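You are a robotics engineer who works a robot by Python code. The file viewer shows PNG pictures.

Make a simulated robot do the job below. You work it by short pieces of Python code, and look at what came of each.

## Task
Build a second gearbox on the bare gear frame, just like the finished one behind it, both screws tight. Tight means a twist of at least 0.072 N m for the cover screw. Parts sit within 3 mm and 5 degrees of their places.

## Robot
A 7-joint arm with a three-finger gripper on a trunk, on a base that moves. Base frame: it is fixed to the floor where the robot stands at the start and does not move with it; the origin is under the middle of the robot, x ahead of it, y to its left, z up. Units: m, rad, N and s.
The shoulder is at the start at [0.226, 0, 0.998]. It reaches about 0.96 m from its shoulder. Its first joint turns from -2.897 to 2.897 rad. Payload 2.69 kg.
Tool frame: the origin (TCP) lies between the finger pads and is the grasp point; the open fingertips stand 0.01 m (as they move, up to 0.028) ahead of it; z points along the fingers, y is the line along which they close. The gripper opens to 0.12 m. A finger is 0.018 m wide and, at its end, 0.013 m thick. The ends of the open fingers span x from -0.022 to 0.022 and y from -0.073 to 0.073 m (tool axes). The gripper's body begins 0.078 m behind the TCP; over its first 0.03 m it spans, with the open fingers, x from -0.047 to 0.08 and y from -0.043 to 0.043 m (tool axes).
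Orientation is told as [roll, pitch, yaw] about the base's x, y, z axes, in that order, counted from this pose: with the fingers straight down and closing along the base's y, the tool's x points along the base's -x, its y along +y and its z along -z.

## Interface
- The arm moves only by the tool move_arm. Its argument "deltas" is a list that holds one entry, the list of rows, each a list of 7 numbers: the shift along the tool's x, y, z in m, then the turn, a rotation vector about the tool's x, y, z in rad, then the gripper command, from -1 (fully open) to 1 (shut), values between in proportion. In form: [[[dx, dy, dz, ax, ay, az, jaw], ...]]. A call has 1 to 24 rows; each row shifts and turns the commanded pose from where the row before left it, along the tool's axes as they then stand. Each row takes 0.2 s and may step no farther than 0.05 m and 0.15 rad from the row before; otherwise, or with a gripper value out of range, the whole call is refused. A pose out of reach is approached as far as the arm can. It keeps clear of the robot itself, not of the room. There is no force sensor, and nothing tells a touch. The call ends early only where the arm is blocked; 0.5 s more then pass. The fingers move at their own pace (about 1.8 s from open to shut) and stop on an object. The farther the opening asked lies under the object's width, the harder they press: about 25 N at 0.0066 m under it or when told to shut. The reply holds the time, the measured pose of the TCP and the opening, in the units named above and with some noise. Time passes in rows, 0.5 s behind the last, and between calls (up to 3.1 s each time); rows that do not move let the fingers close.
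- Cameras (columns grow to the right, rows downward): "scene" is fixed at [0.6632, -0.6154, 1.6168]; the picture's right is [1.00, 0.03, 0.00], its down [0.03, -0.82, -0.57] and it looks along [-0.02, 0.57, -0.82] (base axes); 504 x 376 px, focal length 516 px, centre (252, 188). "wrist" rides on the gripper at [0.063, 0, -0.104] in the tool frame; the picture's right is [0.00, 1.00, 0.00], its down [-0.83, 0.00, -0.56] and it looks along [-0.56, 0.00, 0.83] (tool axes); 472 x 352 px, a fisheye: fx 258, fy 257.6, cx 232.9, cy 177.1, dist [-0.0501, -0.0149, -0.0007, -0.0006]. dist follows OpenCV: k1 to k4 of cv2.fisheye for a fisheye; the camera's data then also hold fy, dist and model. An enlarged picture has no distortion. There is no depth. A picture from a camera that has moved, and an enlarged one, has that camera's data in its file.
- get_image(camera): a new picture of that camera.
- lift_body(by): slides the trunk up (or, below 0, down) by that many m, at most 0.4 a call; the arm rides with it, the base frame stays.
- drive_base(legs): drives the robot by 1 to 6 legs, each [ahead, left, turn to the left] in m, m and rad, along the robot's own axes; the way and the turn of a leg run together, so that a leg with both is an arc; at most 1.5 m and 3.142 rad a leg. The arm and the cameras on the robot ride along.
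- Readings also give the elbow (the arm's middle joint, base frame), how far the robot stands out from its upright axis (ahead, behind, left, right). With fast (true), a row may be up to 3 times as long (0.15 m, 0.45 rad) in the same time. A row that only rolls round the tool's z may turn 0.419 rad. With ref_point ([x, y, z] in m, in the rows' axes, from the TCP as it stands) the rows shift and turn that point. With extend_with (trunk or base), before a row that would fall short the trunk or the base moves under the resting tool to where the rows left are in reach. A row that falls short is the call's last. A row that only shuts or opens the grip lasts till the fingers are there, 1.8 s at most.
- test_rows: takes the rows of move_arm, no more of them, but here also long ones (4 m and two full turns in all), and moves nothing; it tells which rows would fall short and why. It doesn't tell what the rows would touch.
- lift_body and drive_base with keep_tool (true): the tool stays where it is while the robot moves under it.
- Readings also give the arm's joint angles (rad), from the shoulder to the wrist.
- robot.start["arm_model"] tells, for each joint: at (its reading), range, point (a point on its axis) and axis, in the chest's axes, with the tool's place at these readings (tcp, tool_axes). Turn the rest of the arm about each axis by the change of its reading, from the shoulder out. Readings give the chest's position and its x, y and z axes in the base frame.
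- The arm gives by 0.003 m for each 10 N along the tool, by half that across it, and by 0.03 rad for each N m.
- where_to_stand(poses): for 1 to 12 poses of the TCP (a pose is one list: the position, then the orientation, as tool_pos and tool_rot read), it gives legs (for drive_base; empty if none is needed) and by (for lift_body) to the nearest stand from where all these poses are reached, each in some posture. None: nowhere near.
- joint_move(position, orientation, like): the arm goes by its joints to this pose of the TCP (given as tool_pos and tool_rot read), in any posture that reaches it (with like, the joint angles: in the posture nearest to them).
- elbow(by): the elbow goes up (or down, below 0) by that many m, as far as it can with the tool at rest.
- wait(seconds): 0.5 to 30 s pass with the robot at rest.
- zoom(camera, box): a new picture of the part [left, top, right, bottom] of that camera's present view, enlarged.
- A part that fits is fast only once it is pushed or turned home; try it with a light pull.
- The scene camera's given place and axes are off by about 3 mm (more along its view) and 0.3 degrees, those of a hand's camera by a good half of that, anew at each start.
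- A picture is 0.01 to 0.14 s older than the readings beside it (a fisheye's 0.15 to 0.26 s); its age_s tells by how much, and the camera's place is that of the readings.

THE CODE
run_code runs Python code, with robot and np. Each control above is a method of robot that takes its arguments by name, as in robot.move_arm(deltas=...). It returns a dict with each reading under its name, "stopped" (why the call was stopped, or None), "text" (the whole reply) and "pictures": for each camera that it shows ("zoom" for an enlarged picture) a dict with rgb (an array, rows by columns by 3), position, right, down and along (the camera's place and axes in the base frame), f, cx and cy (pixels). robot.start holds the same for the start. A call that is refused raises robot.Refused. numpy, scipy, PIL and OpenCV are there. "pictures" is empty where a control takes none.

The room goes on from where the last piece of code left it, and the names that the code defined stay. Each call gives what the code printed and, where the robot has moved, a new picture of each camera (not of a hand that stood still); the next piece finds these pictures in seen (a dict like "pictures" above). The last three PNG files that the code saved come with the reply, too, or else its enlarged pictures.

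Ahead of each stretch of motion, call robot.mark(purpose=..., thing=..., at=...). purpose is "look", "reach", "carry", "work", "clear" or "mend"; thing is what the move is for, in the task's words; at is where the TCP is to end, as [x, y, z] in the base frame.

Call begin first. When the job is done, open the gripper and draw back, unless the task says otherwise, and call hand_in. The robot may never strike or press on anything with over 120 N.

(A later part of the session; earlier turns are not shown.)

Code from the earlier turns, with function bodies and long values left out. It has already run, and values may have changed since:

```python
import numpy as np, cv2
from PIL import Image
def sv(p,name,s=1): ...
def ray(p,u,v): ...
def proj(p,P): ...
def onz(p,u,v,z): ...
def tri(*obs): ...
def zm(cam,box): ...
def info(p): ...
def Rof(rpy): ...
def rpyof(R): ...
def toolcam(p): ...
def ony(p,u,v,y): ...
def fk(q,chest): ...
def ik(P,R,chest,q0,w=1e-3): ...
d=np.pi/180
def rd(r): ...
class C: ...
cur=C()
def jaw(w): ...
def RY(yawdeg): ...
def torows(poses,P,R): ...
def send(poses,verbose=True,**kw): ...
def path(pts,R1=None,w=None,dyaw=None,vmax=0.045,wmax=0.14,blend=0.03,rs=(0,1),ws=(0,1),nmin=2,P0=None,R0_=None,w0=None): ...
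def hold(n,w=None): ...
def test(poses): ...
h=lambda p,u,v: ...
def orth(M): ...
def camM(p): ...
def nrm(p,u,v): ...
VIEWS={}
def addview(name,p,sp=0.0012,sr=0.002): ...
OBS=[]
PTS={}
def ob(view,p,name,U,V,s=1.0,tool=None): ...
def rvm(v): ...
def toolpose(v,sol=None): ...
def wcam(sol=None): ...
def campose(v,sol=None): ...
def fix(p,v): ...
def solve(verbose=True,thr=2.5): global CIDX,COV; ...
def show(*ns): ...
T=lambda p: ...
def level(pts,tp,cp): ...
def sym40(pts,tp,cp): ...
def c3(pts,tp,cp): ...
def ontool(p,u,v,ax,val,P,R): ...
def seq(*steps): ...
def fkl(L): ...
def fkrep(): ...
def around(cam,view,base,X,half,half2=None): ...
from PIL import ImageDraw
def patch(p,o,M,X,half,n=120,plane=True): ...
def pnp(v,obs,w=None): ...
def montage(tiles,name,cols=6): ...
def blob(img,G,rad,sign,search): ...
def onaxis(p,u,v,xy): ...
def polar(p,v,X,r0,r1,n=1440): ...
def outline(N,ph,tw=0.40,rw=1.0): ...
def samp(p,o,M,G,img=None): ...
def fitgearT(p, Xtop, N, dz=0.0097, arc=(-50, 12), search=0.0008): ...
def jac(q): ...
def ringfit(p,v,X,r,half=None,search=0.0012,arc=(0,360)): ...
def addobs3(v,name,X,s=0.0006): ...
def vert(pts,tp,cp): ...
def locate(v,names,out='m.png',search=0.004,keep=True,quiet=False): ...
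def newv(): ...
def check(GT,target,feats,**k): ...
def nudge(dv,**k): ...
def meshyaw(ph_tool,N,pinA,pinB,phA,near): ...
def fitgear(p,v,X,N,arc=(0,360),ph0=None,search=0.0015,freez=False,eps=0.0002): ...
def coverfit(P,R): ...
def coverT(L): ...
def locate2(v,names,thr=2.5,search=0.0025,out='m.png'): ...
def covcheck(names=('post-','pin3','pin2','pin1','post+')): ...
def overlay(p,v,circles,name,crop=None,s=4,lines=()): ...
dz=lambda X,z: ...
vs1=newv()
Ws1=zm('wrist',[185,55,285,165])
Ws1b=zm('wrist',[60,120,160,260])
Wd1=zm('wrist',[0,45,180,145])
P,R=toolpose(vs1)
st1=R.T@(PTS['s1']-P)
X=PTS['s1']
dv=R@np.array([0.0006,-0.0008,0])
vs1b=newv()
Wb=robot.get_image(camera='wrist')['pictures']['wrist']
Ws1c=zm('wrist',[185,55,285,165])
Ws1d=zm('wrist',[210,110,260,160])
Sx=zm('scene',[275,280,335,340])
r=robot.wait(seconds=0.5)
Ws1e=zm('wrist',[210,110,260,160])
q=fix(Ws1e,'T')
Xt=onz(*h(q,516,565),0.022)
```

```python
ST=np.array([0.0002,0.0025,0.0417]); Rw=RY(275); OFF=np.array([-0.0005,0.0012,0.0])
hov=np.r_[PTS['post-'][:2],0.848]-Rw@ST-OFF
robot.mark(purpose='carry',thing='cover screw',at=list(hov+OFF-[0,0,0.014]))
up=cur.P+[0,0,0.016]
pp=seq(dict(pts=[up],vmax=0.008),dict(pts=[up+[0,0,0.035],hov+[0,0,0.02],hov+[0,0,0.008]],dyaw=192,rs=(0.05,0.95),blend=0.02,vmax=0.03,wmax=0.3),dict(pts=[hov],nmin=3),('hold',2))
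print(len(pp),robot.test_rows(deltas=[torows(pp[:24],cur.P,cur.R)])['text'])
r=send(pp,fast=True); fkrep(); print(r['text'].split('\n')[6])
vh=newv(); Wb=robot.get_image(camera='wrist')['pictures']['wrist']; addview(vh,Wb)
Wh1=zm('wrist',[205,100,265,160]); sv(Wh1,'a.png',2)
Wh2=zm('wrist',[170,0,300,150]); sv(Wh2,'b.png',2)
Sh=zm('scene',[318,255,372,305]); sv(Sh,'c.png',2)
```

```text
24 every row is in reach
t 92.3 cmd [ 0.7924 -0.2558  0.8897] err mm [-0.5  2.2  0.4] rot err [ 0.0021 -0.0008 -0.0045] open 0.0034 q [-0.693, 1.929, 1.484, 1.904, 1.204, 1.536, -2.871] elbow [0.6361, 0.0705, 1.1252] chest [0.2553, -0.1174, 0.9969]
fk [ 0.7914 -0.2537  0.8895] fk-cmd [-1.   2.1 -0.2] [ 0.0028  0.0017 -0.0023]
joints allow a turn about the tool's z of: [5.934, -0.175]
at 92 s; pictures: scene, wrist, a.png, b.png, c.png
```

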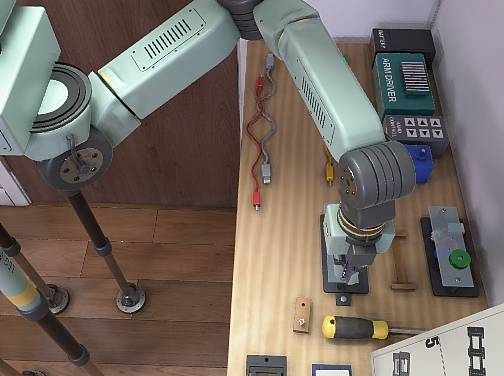

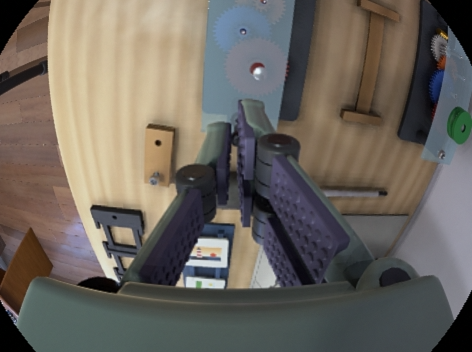

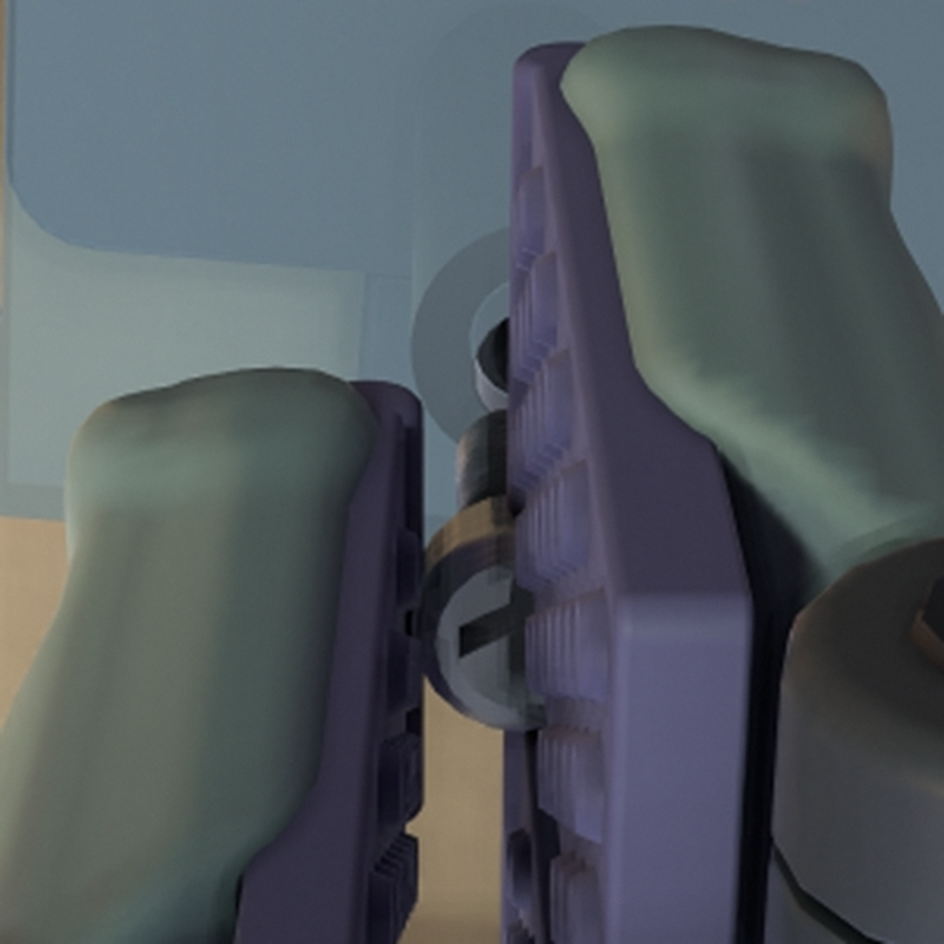

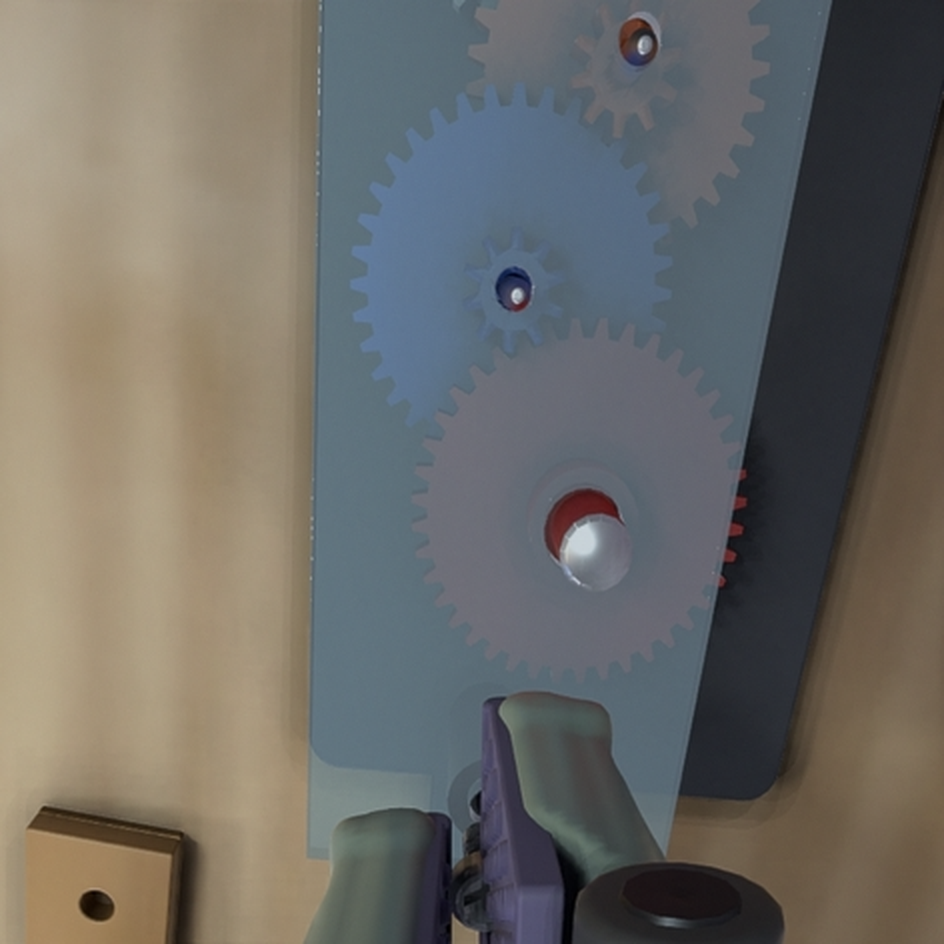

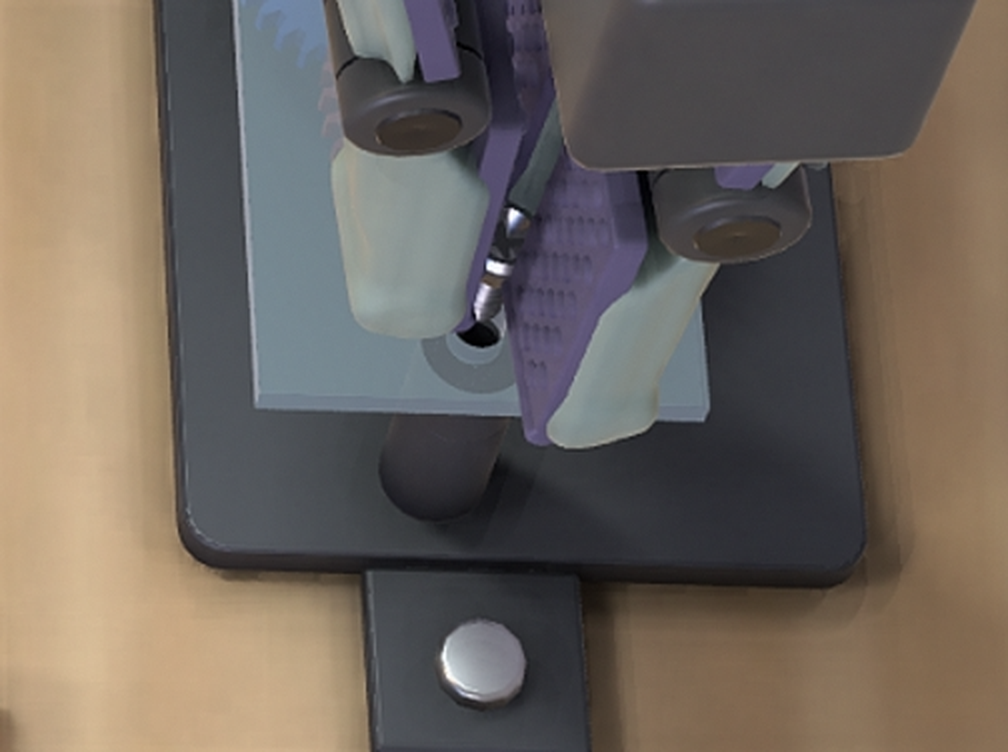

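```python
ob(vh,Wh2,'pin2',643,44); ob(vh,Wh2,'pin3',517,295)
pnp(vh,[o for o in OBS if o['view']==vh])
c,sc,t=ringfit(Wh1,vh,PTS['post-'],0.006,arc=(110,215),search=0.002); print(c-PTS['post-'],sc); addobs3(vh,'post-',c)
print(pnp(vh,[o for o in OBS if o['view']==vh])); P,R=toolpose(vh); print(P,rpyof(R),(P-cur.P)*1e3)
print('shaft',onz(*h(fix(Wh2,vh),595,552),0.854)-PTS['pin4'])
Xt=onz(*h(fix(Wh1,'T'),522,643),0.022); print('head top',Xt)
W_=lambda X:P+R@np.array(X)
def screwc(Xt,L=0.0197,tip=None):
    tip=Xt+[0,0,L] if tip is None else tip
    return [(W_(Xt),0.0034,'red'),(W_(Xt+[0,0,0.0015]),0.00455,'lime'),(W_(Xt+[0,0,0.0035]),0.00455,'yellow'),(W_(tip),0.0022,'cyan')]
base=[(PTS['post-'],0.006,'magenta'),(PTS['post-'],0.00225,'magenta')]
overlay(Wh1,vh,screwc(Xt)+base,'a.png',s=4,crop=60)
overlay(Sh,'S',screwc(Xt)+base,'b.png',s=9,crop=60)
```

```text
[0.0001 0.0001 0.    ] 0.8415870222550665
[0.4567 0.0798 0.1803]
[ 0.7909 -0.2555  0.8909] [-0.0019  0.0013 -1.4835] [-1.4778  0.3007  1.2243]
shaft [0.0001 0.0002 0.0162]
head top [0.0001 0.0022 0.022 ]
at 92 s; pictures: a.png, b.png
```

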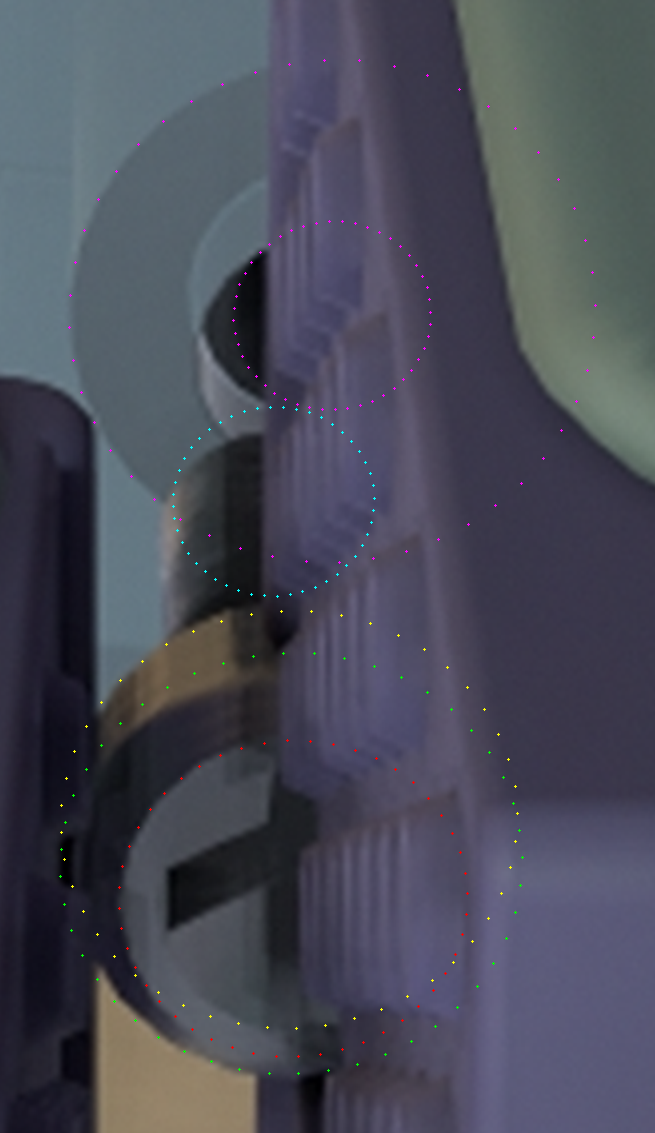

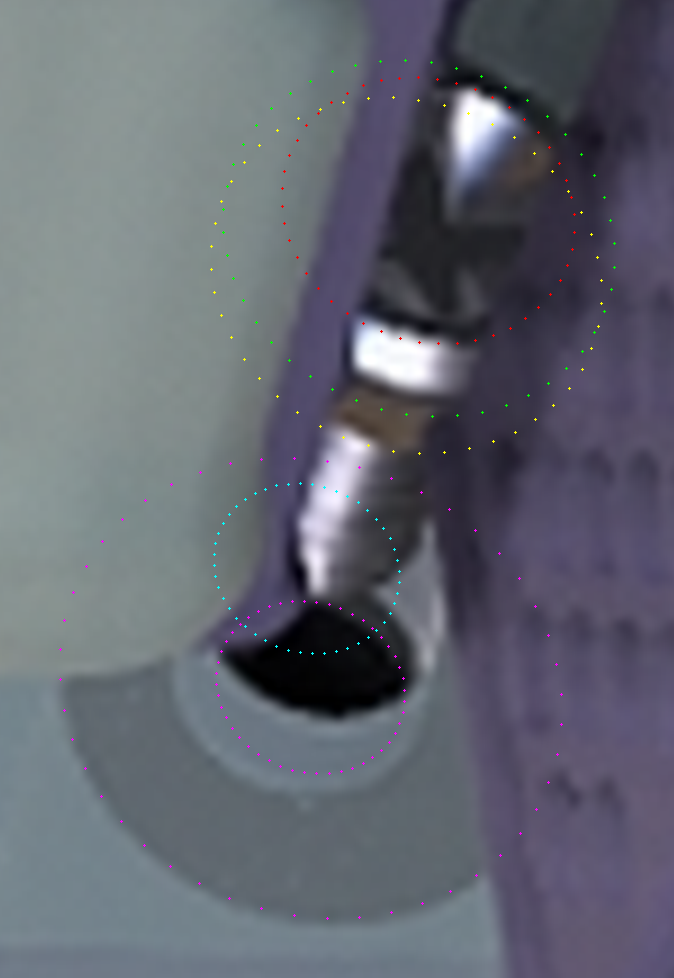

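```python
ST=np.array([0.0002,0.0022,0.0395]); TG=np.r_[PTS['post-'][:2]+[-0.00015,0.00025],0.844]
e=P+R@ST-TG; print(e*1e3)
def loc_screw(post,arc,pins=('pin3','pin2'),box=(205,100,265,160)):
    v=newv(); base=robot.get_image(camera='wrist')['pictures']['wrist']; addview(v,base); obs=[]; tiles=[]
    pics={n:around('wrist',v,base,PTS[n],30 if proj(fix(base,v),PTS[n])[1]>25 else 45) for n in pins}; pz=zm('wrist',box)
    for it in range(2):
        obs=[];tiles=[]
        for n,p in pics.items():
            o,M=campose(v); img,G=patch(p,o,M,PTS[n],0.007,160); X,sc,(j,i)=blob(img,G,0.0007,1,0.003 if it==0 else 0.0012)
            t=Image.fromarray(img); D=ImageDraw.Draw(t); D.line([j-4,i,j+4,i],'red'); D.line([j,i-4,j,i+4],'red'); tiles.append(t)
            dd=M.T@(X-o); obs.append(dict(view=v,name=n,d=dd/np.linalg.norm(dd),s=0.0006,tool=None))
        if it==1 and arc is not None:
            o,M=campose(v); c,sc,t=ringfit(pz,v,PTS[post],0.006,arc=arc,search=0.0012); tiles.append(t); dd=M.T@(c-o); obs.append(dict(view=v,name=post,d=dd/np.linalg.norm(dd),s=0.001,tool=None))
        er=pnp(v,obs)
    montage(tiles,'m.png'); P,R=toolpose(v); print(v,er.round(1),P,rpyof(R),'minus cmd',((P-cur.P)*1e3).round(2)); return v,P,R,pz
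nudge([-e[0]*0.8,-e[1]*0.8,-(e[2]-0.0018)],vmax=0.003); fkrep()
v,P,R,pz=loc_screw('post-',(110,190)); e=P+R@ST-TG; print('OFFSET',e*1e3)
overlay(pz,v,screwc(Xt,0.0175)+base,'a.png',s=4,crop=60)
Sh=zm('scene',[318,255,372,305]); overlay(Sh,'S',screwc(Xt,0.0175)+base,'b.png',s=9,crop=60)
```

```text
[-1.2075 -1.1297  7.4205]
t 93.2 cmd [ 0.7933 -0.2549  0.8841] err mm [-1.4  2.8  0.1] rot err [ 0.0019  0.0012 -0.0045] open 0.0034 q [-0.693, 1.922, 1.494, 1.908, 1.215, 1.527, -2.869] elbow [0.6353, 0.0724, 1.1241] chest [0.2553, -0.1174, 0.9969]
fk [ 0.7924 -0.2533  0.8837] fk-cmd [-0.9  1.7 -0.4] [ 0.0021  0.0003 -0.005 ]
v45 [0.4 0.1 0.6] [ 0.792  -0.2539  0.8841] [-0.0021  0.0009 -1.481 ] minus cmd [-1.33  0.98 -0.02]
OFFSET [-0.1033  0.4397  0.5542]
at 93 s; pictures: scene, wrist, m.png, a.png, b.png
```

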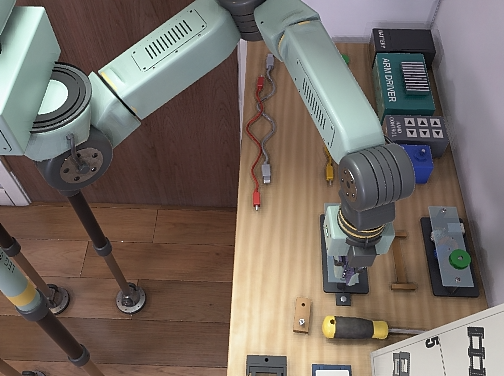

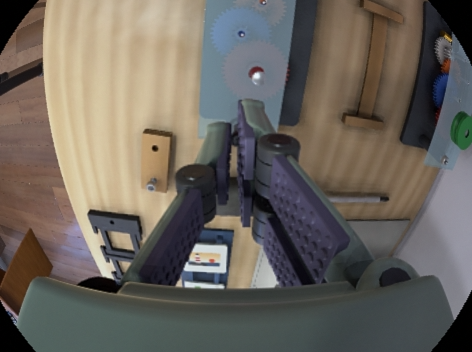

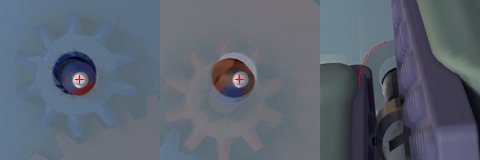

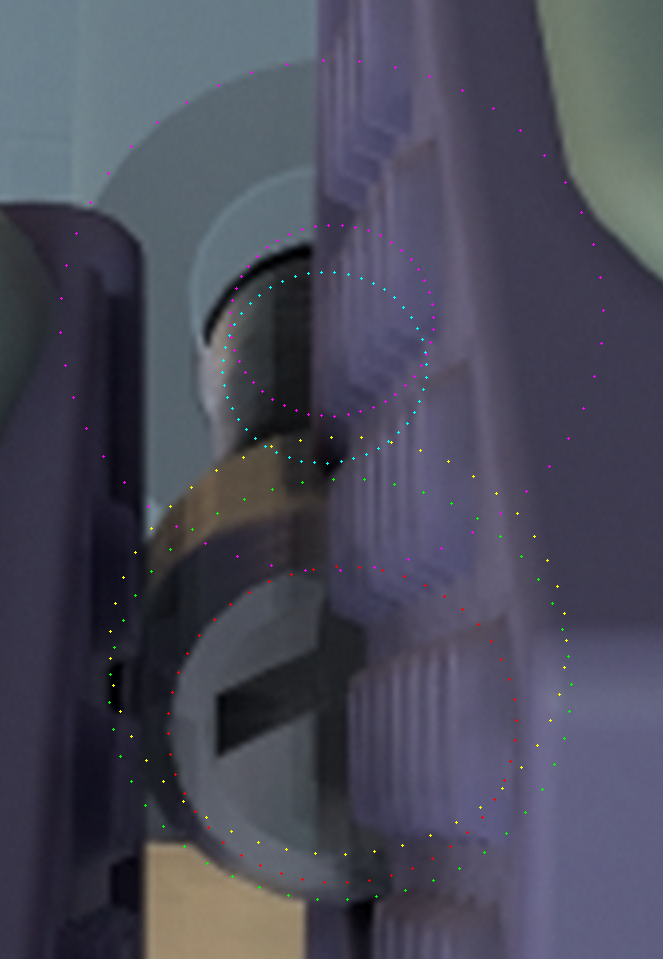

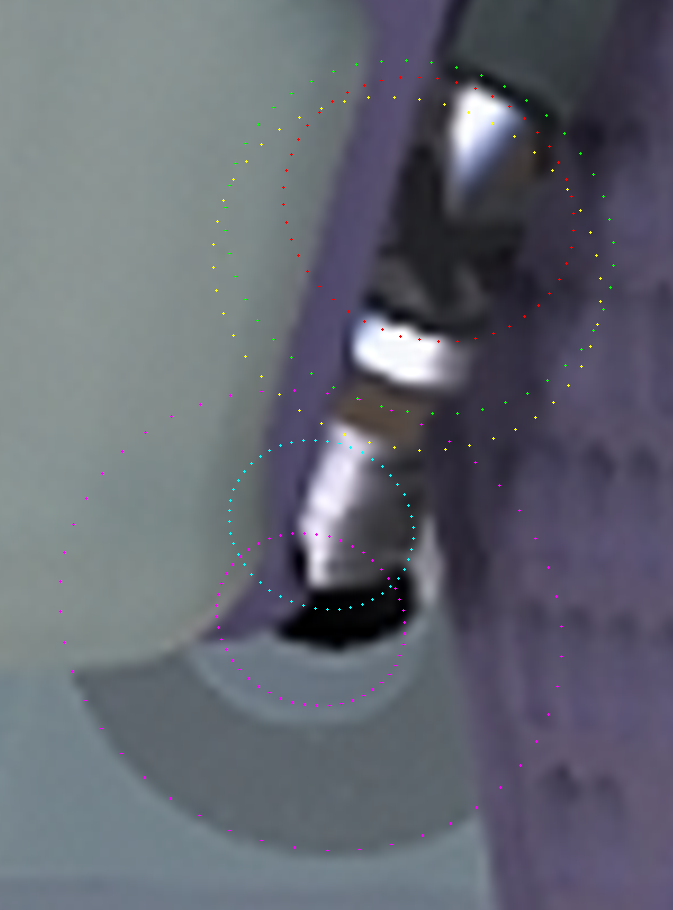

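```python
nudge([0.0001,-0.0006,-0.0062],vmax=0.0025); fkrep()
v,P,R,pz=loc_screw('post-',None); e=P+R@ST-TG; print('OFFSET',e*1e3,'tip z',(P+R@ST)[2])
overlay(pz,v,screwc(Xt,0.0175)+base,'a.png',s=4,crop=60)
Sh=zm('scene',[318,255,372,305]); overlay(Sh,'S',screwc(Xt,0.0175)+base,'b.png',s=9,crop=60)
```

```text
t 94.5 cmd [ 0.7934 -0.2555  0.8779] err mm [-1.5  1.8 -0.6] rot err [ 0.0021 -0.0008 -0.0045] open 0.0034 q [-0.689, 1.915, 1.506, 1.911, 1.225, 1.517, -2.875] elbow [0.6349, 0.073, 1.1196] chest [0.2553, -0.1174, 0.9969]
fk [ 0.7929 -0.2543  0.8772] fk-cmd [-0.5  1.2 -0.7] [ 0.0013  0.0005 -0.0023]
v46 [0.3 0.3] [ 0.7919 -0.2552  0.8777] [-0.0014  0.001  -1.4848] minus cmd [-1.57  0.26 -0.16]
OFFSET [-0.2167 -0.8797 -5.7854] tip z 0.838214580140474
at 95 s; pictures: scene, wrist, m.png, a.png, b.png
```

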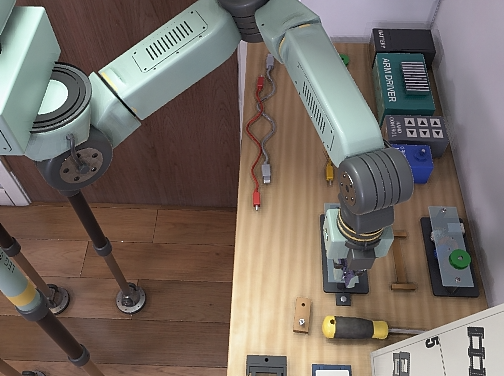

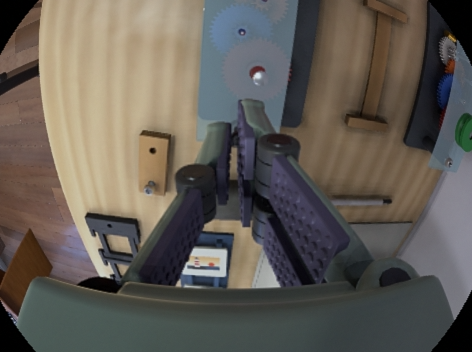

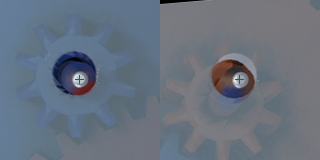

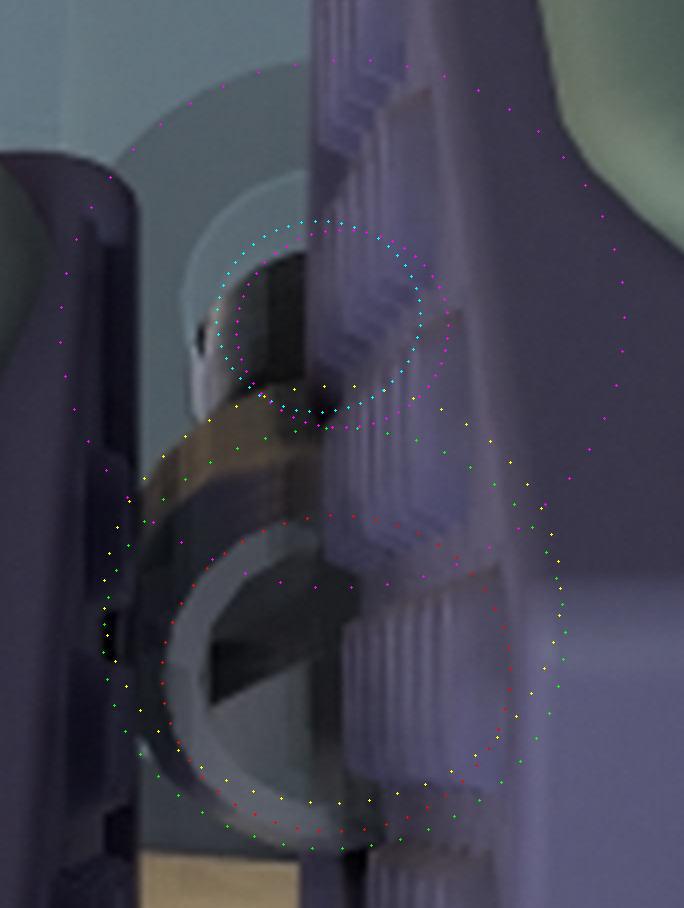

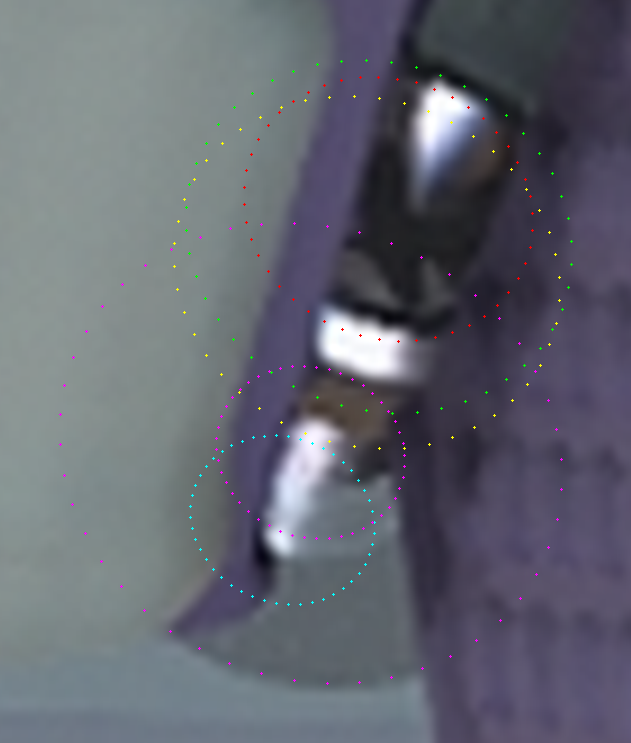

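```python
nudge([0.0002,0.0004,-0.0045],vmax=0.0025); fkrep()
v,P,R,pz=loc_screw('post-',None); e=P+R@ST-TG; print('OFFSET',e*1e3,'tip z',(P+R@ST)[2])
overlay(pz,v,screwc(Xt,0.0175)+base,'a.png',s=4,crop=60)
Sh=zm('scene',[318,255,372,305]); overlay(Sh,'S',screwc(Xt,0.0175)+base,'b.png',s=9,crop=60)
```

```text
t 95.4 cmd [ 0.7936 -0.2551  0.8734] err mm [-1.9  1.6  0.3] rot err [ 0.0021 -0.0008 -0.0045] open 0.0034 q [-0.691, 1.911, 1.513, 1.916, 1.232, 1.511, -2.875] elbow [0.6369, 0.0724, 1.1191] chest [0.2552, -0.1174, 0.9969]
fk [ 0.7929 -0.2532  0.8731] fk-cmd [-0.8  1.9 -0.2] [ 0.002  -0.0001 -0.0029]
v47 [0.2 0.2] [ 0.7919 -0.2548  0.874 ] [ 0.0012 -0.0007 -1.483 ] minus cmd [-1.71  0.33  0.61]
OFFSET [-0.0403 -0.4621 -9.5067] tip z 0.834493275649835
at 95 s; pictures: scene, wrist, m.png, a.png, b.png
```

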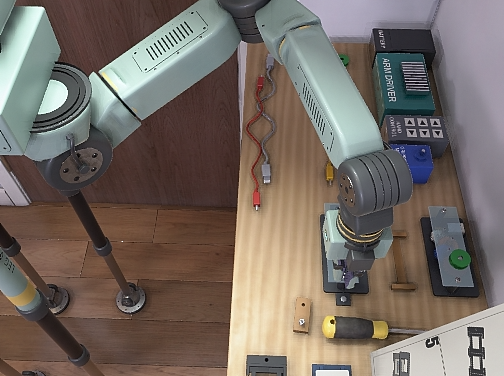

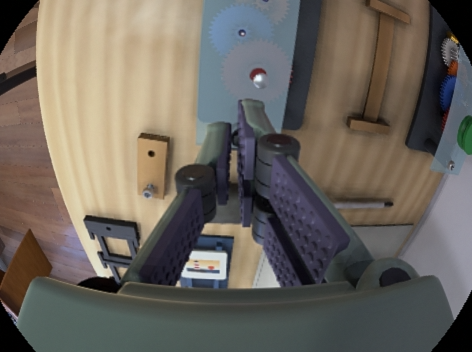

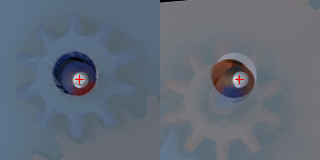

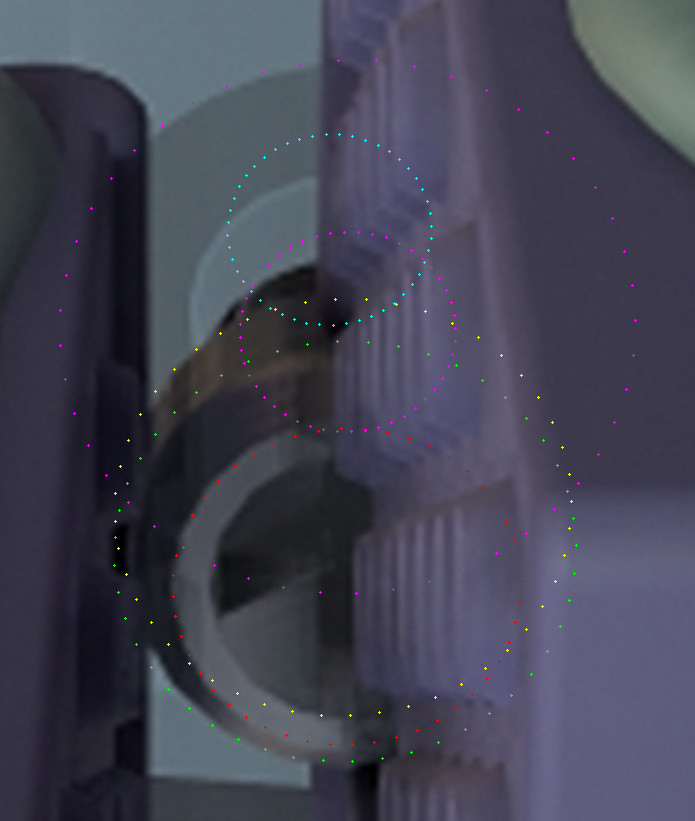

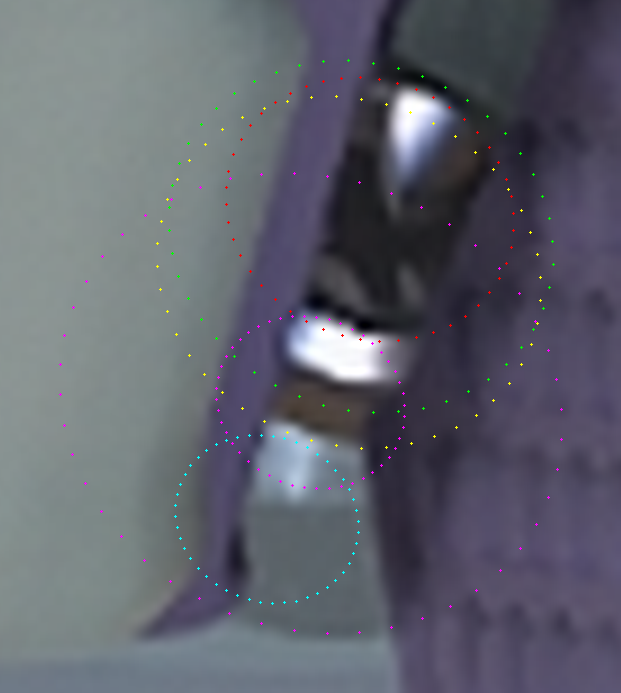

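```python
nudge([0.0,0.0001,-0.0025],vmax=0.0025); fkrep()
v,P,R,pz=loc_screw('post-',None); e=P+R@ST-TG; print('OFFSET',e*1e3,'tip z',(P+R@ST)[2])
overlay(pz,v,screwc(Xt,0.0175)+base,'a.png',s=4,crop=60)
Sh=zm('scene',[318,255,372,305]); overlay(Sh,'S',screwc(Xt,0.0175)+base,'b.png',s=9,crop=60)
```

```text
t 96.3 cmd [ 0.7936 -0.255   0.8709] err mm [-1.9  1.3  2.3] rot err [ 0.004   0.0003 -0.0035] open 0.0044 q [-0.688, 1.913, 1.515, 1.915, 1.232, 1.511, -2.876] elbow [0.6358, 0.0722, 1.1187] chest [0.2551, -0.1175, 0.997]
fk [ 0.7928 -0.254   0.8732] fk-cmd [-0.8  1.   2.3] [ 0.0045 -0.0008 -0.0034]
v48 [0.1 0.1] [ 0.792  -0.255   0.8731] [ 0.0023  0.0061 -1.4823] minus cmd [-1.68  0.04  2.24]
OFFSET [  0.0064  -0.3815 -10.3696] tip z 0.8336303841187952
at 96 s; pictures: scene, wrist, m.png, a.png, b.png
```

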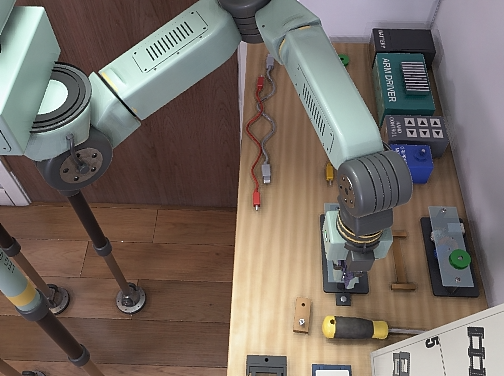

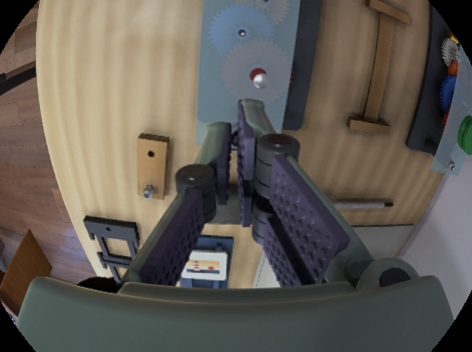

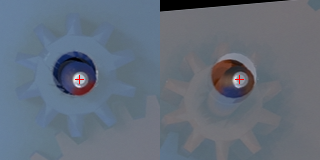

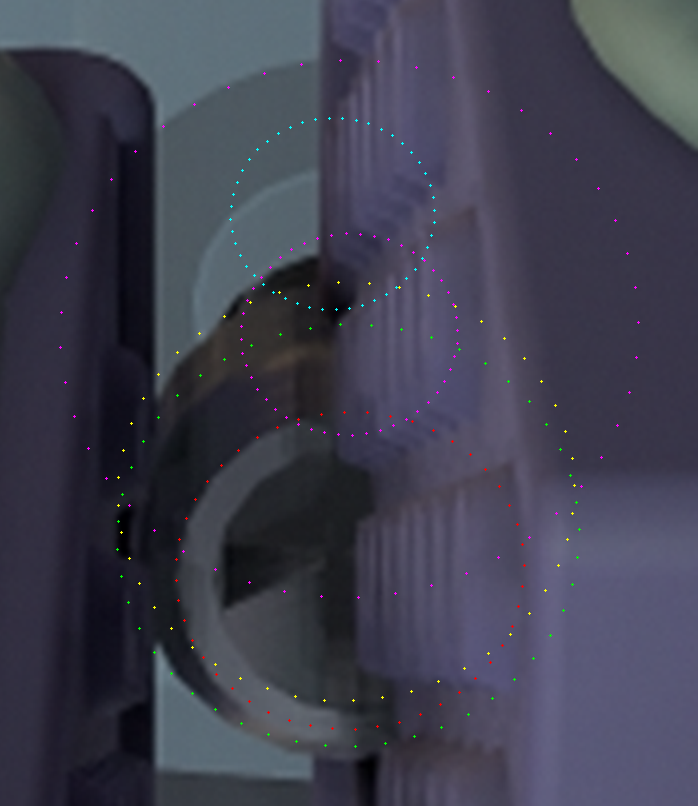

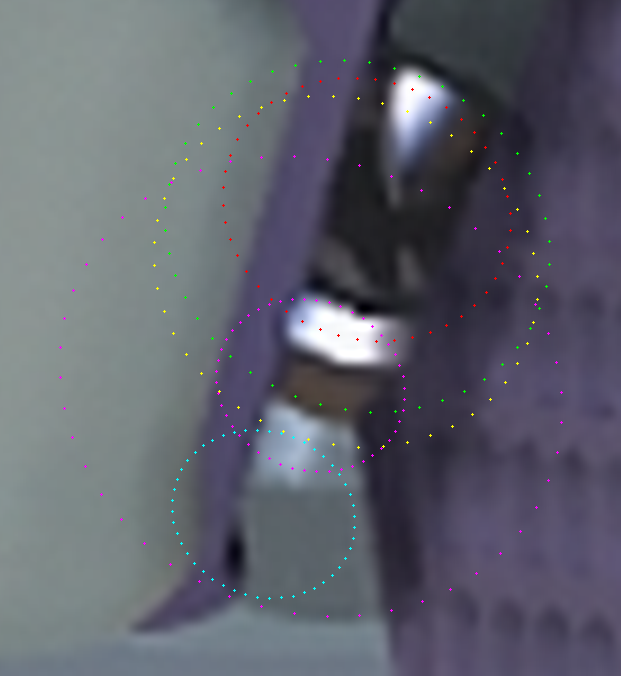

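```python
REF=np.array([-0.0002,0.0019,0.0])
def spin(deg,dzz=0.0,ref=None,wmax=0.36,P0=None,R0_=None,w=None,ax=None):
    """turn about the upright line through ref (tool frame); negative is clockwise from above"""
    P0=cur.P if P0 is None else P0; Ra=cur.R if R0_ is None else R0_; ref=REF if ref is None else ref; w=cur.w if w is None else w
    c=P0+Ra@ref
    for n in range(2,200):
        v=np.minimum(1,np.minimum(np.arange(1,n+1),np.arange(n,0,-1))/2.5); s=np.cumsum(v)/v.sum()
        if abs(deg*d)*v.max()/v.sum()<=wmax: break
    out=[]
    for x in s:
        Rn=rvm([0,0,deg*d*x])@Ra; out.append((c-Rn@ref+[0,0,dzz*x],Rn,w))
    return out
robot.mark(purpose='work',thing='cover screw',at=[0.794,-0.254,0.872])
pp=spin(-330,0.0003); pp+=[pp[-1]]*2
r=send(pp,fast=True); fkrep()
v=newv(); Wb=robot.get_image(camera='wrist')['pictures']['wrist']; addview(v,Wb)
pz=zm('wrist',[205,100,265,160]); sv(pz,'a.png',2); print(VIEWS[v]['P'])
Sh=zm('scene',[318,255,372,305]); sv(Sh,'b.png',2)
```

```text
t 100.4 cmd [ 0.7939 -0.256   0.8712] err mm [-0.1  1.3  1.3] rot err [ 0.0056  0.0112 -0.004 ] open 0.0044 q [-0.646, 1.662, 1.347, 1.904, 1.401, 1.759, 2.824] elbow [0.6595, 0.0711, 1.0386] chest [0.2551, -0.1175, 0.9965]
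fk [ 0.7935 -0.2547  0.8719] fk-cmd [-0.4  1.3  0.7] [ 0.0056  0.0099 -0.0024]
[ 0.7923 -0.2543  0.8724]
at 100 s; pictures: scene, wrist, a.png, b.png
```

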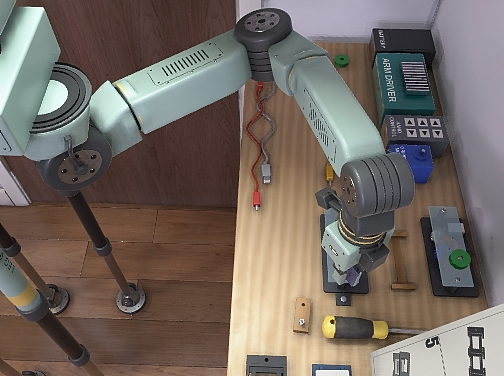

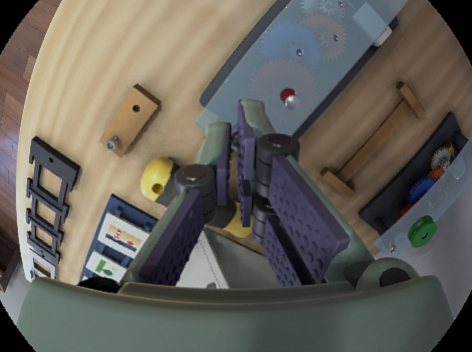

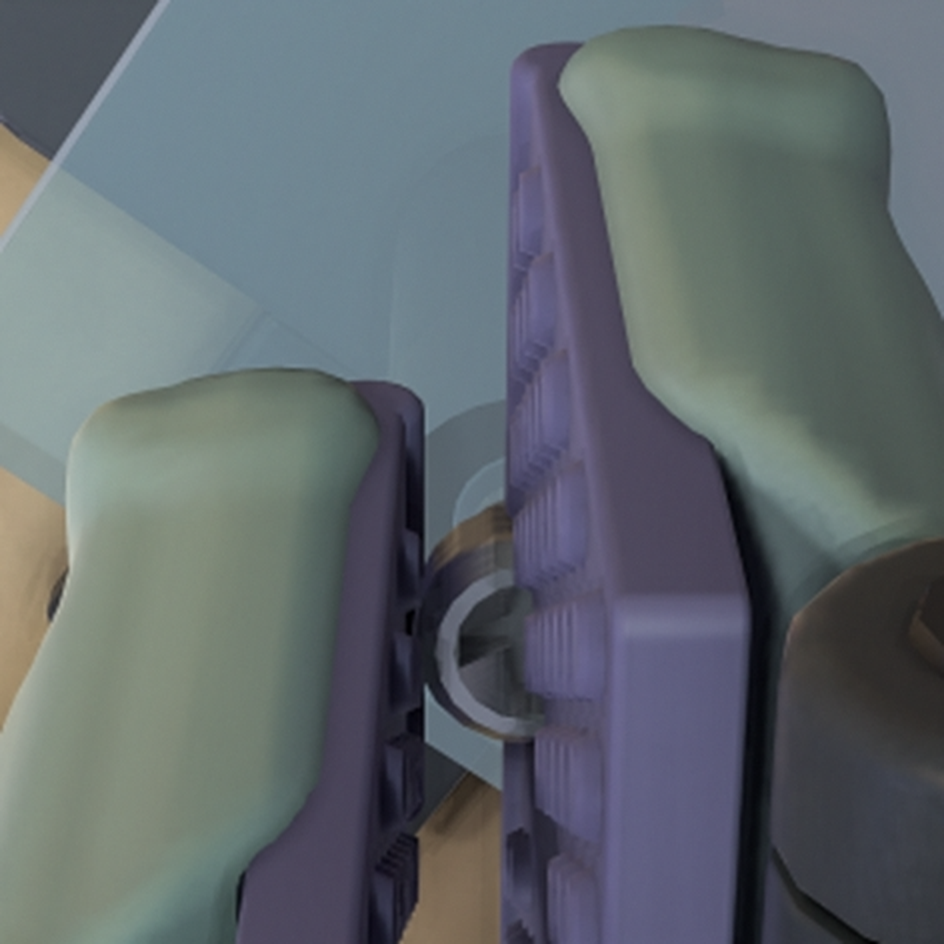

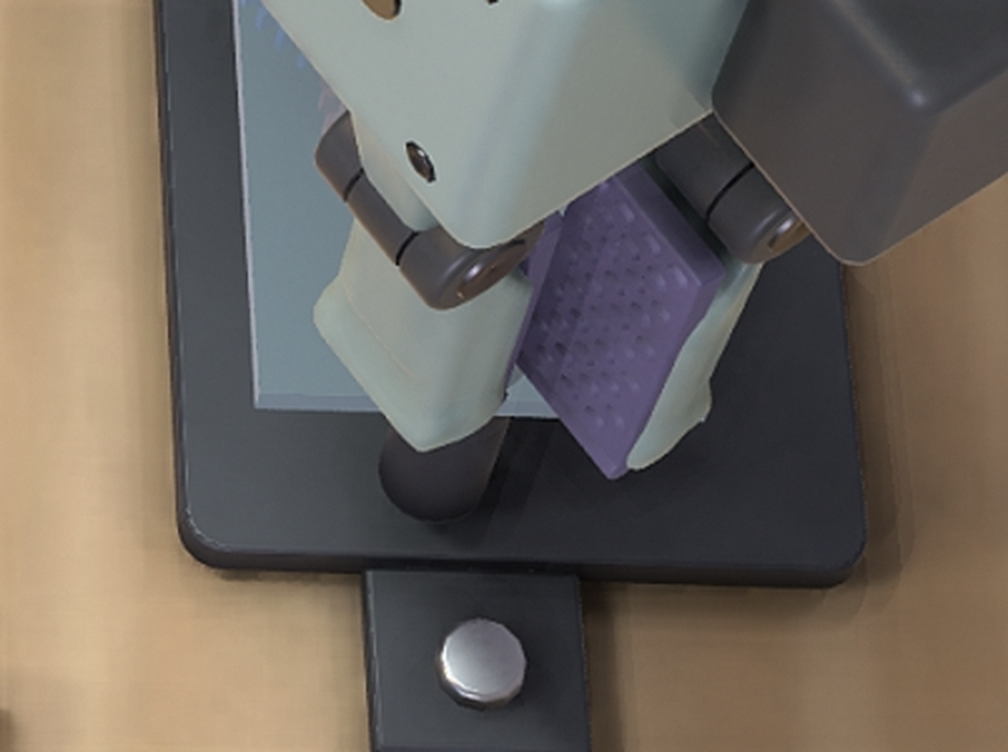

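```python
v,P,R,pz=loc_screw('post-',None,pins=('pin3','pin2','pin1'))
def headfit(p,v,z0,post,arc,r_=0.0029):
    best=None
    for z in np.arange(z0-0.003,z0+0.0031,0.0002):
        X=np.r_[PTS[post][:2],z]; o,M=campose(v); img=p['rgb'].astype(np.float32)
        a=np.radians(np.linspace(arc[0],arc[1],60)); E=np.c_[np.cos(a),np.sin(a),0*a]
        s=np.mean(np.tanh(np.linalg.norm(samp(p,o,M,X+E*(r_-0.00012),img)-samp(p,o,M,X+E*(r_+0.00012),img),axis=1)/30))
        if best is None or s>best[0]: best=(s,z)
    return best
print(onaxis(*h(fix(pz,v),523,656),PTS['post-'][:2]), P+R@np.array([0,0.0022,0.0256]))
X=np.r_[PTS['post-'][:2],onaxis(*h(fix(pz,v),523,656),PTS['post-'][:2])[0]]
overlay(pz,v,[(X,0.0034,'red'),(X,0.0028,'red'),(dz(X,0.0015),0.00455,'lime'),(dz(X,0.0035),0.00455,'yellow')]+base,'a.png',s=4)
print('before',onaxis(*h(fix(B_ if False else Wh1,'v48'),522,652),PTS['post-'][:2]))
```

```text
v50 [2.3 0.7 1.5] [ 0.792  -0.256   0.8724] [-0.0051  0.0095 -0.9509] minus cmd [-1.87 -0.05  1.26]
(np.float64(0.8511115473114994), np.float64(0.0008867609465491348)) [ 0.7935 -0.2546  0.8468]
before (np.float64(0.8525627148834427), np.float64(0.00027451042452725927))
at 100 s; pictures: m.png, a.png
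```

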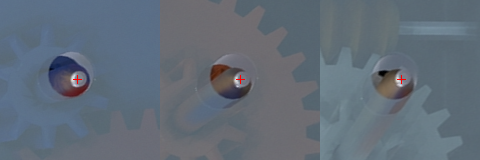

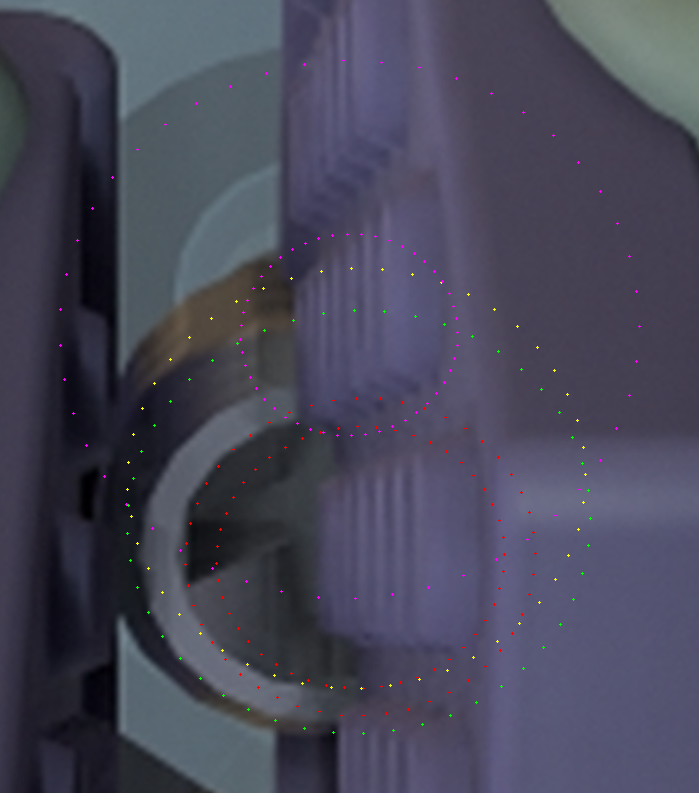

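```python
def rewind(deg,z_end,w=0.014,lift=0.009,dxy=(0,0)):
    P0=cur.P.copy(); pp=spin(deg,0,P0=P0,w=w); n=len(pp); out=[]
    for i,(P,R,_) in enumerate(pp):
        f=(i+1)/n; up=np.clip(min(f/0.25,(1-f)/0.28),0,1); up=up*up*(3-2*up)
        out.append((P+[dxy[0]*f,dxy[1]*f,(z_end-P0[2])*f+lift*up],R,w))
    return out
a=cur.P+[0,0,0.001]
send([(a,cur.R,0.014),(a,cur.R,0.014),(a,cur.R,0.014)],verbose=False)
pp=rewind(334,0.8724); pp+=[pp[-1]]*2
r=send(pp,fast=True); fkrep()
v,P,R,pz=loc_screw('post-',(110,190)); sv(pz,'a.png',2)
Sh=zm('scene',[318,255,372,305]); sv(Sh,'b.png',2)
```

```text
t 105.7 cmd [ 0.7936 -0.2551  0.8724] err mm [-2.   0.3  0.7] rot err [-0.0028 -0.0015 -0.0033] open 0.014 q [-0.696, 1.927, 1.529, 1.923, 1.222, 1.484, -2.939] elbow [0.6341, 0.0742, 1.1286] chest [0.2543, -0.118, 0.9987]
fk [ 0.7913 -0.2539  0.8724] fk-cmd [-2.4  1.3  0. ] [-0.0027 -0.0018 -0.0044]
v51 [0.2 1.  1.9] [ 0.7909 -0.2547  0.873 ] [ 0.0013 -0.0024 -1.4225] minus cmd [-2.73  0.4   0.59]
at 106 s; pictures: scene, wrist, m.png, a.png, b.png
```

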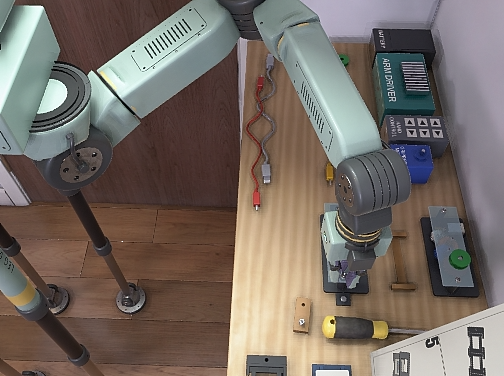

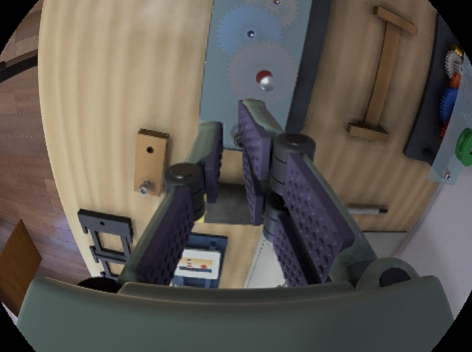

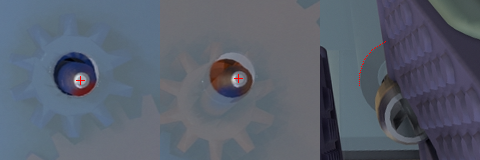

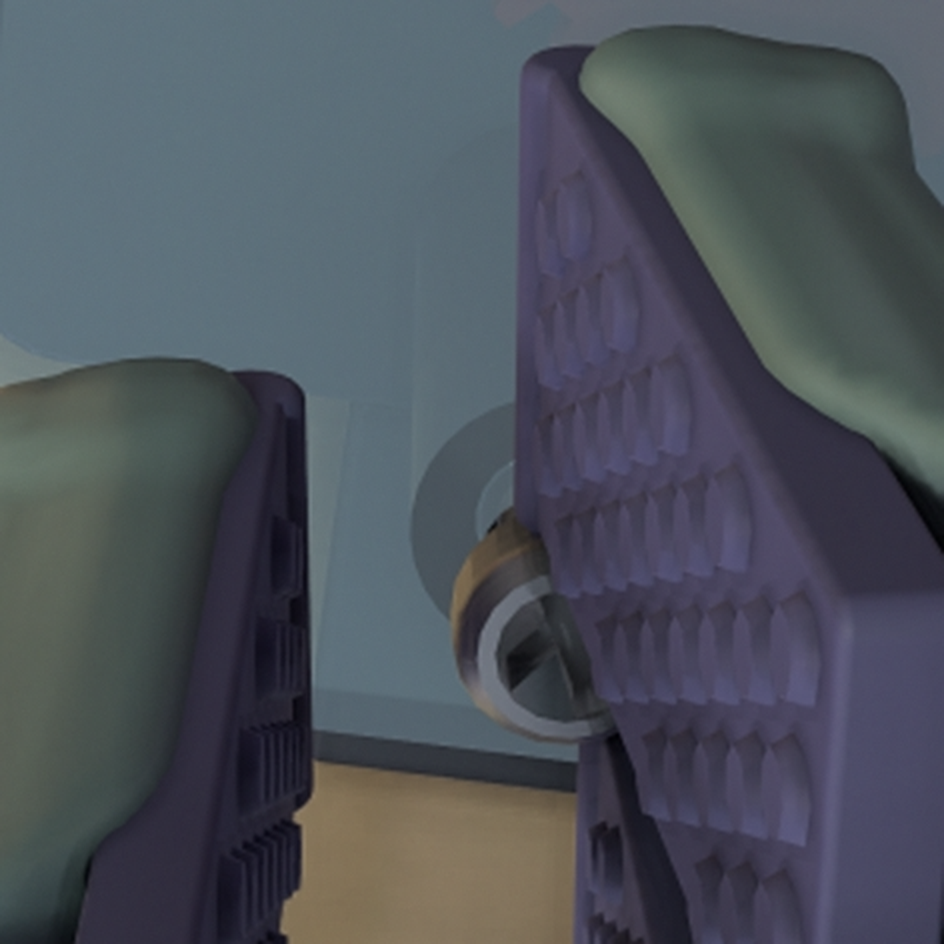

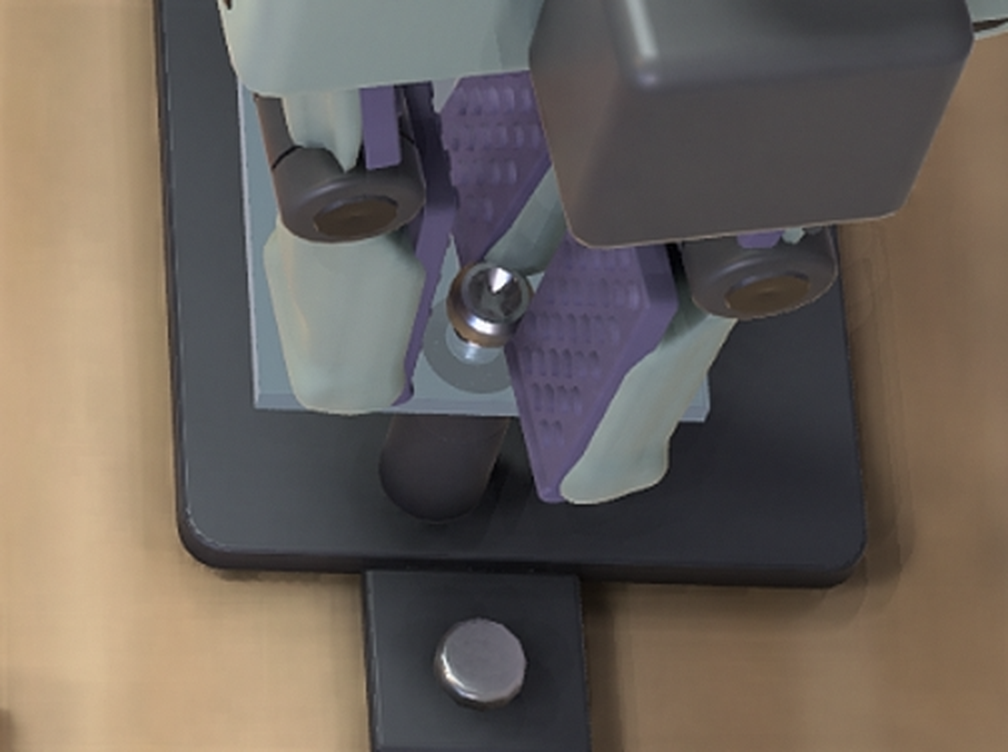

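```python
q=fix(pz,'T')
def onx(p,u,v,x):
    o,dd=ray(p,u,v); return o+dd*(x-o[0])/dd[0]
print('A tip',onx(*h(q,522,68),0.022),onx(*h(q,514,520),0.004),'A base',onx(*h(q,848,605),0.022),'B tip',onx(*h(q,580,748),-0.004),'thumb',onx(*h(q,305,395),0.009))
print('head',onz(*h(q,557,660),0.0215))
r=robot.wait(seconds=1.0); print(r['text'])
pz2=zm('wrist',[170,90,310,240]); sv(pz2,'a.png',2)
Sh=zm('scene',[318,255,372,305]); sv(Sh,'b.png',2)
```

```text
A tip [0.022  0.002  0.0239] [0.004  0.0019 0.0249] A base [ 0.022   0.0093 -0.0208] B tip [-0.004   0.0045  0.021 ] thumb [ 0.009  -0.0062  0.0253]
head [-0.0004  0.0035  0.0215]
t: 106.7
tool_pos: [0.7916, -0.2546, 0.8731]
tool_rot: [0.001, -0.003, -1.419]
opening: 0.014
joint angles: [-0.696, 1.927, 1.527, 1.925, 1.222, 1.484, -2.939]
elbow: [0.6369, 0.0731, 1.1257]
trunk travel left (down, up): [-0.575, 0.038]
robot x, y, heading: [0.1261, -0.1197, 0.003]
stands out: [0.708, 0.306, 0.306, 0.306]
chest position: [0.2544, -0.1179, 0.9986]
chest axes: [[1.0, 0.0043, 0.0005], [-0.0043, 1.0, 0.0], [-0.0005, -0.0001, 1.0]]
at 107 s; pictures: scene, wrist, a.png, b.png
```

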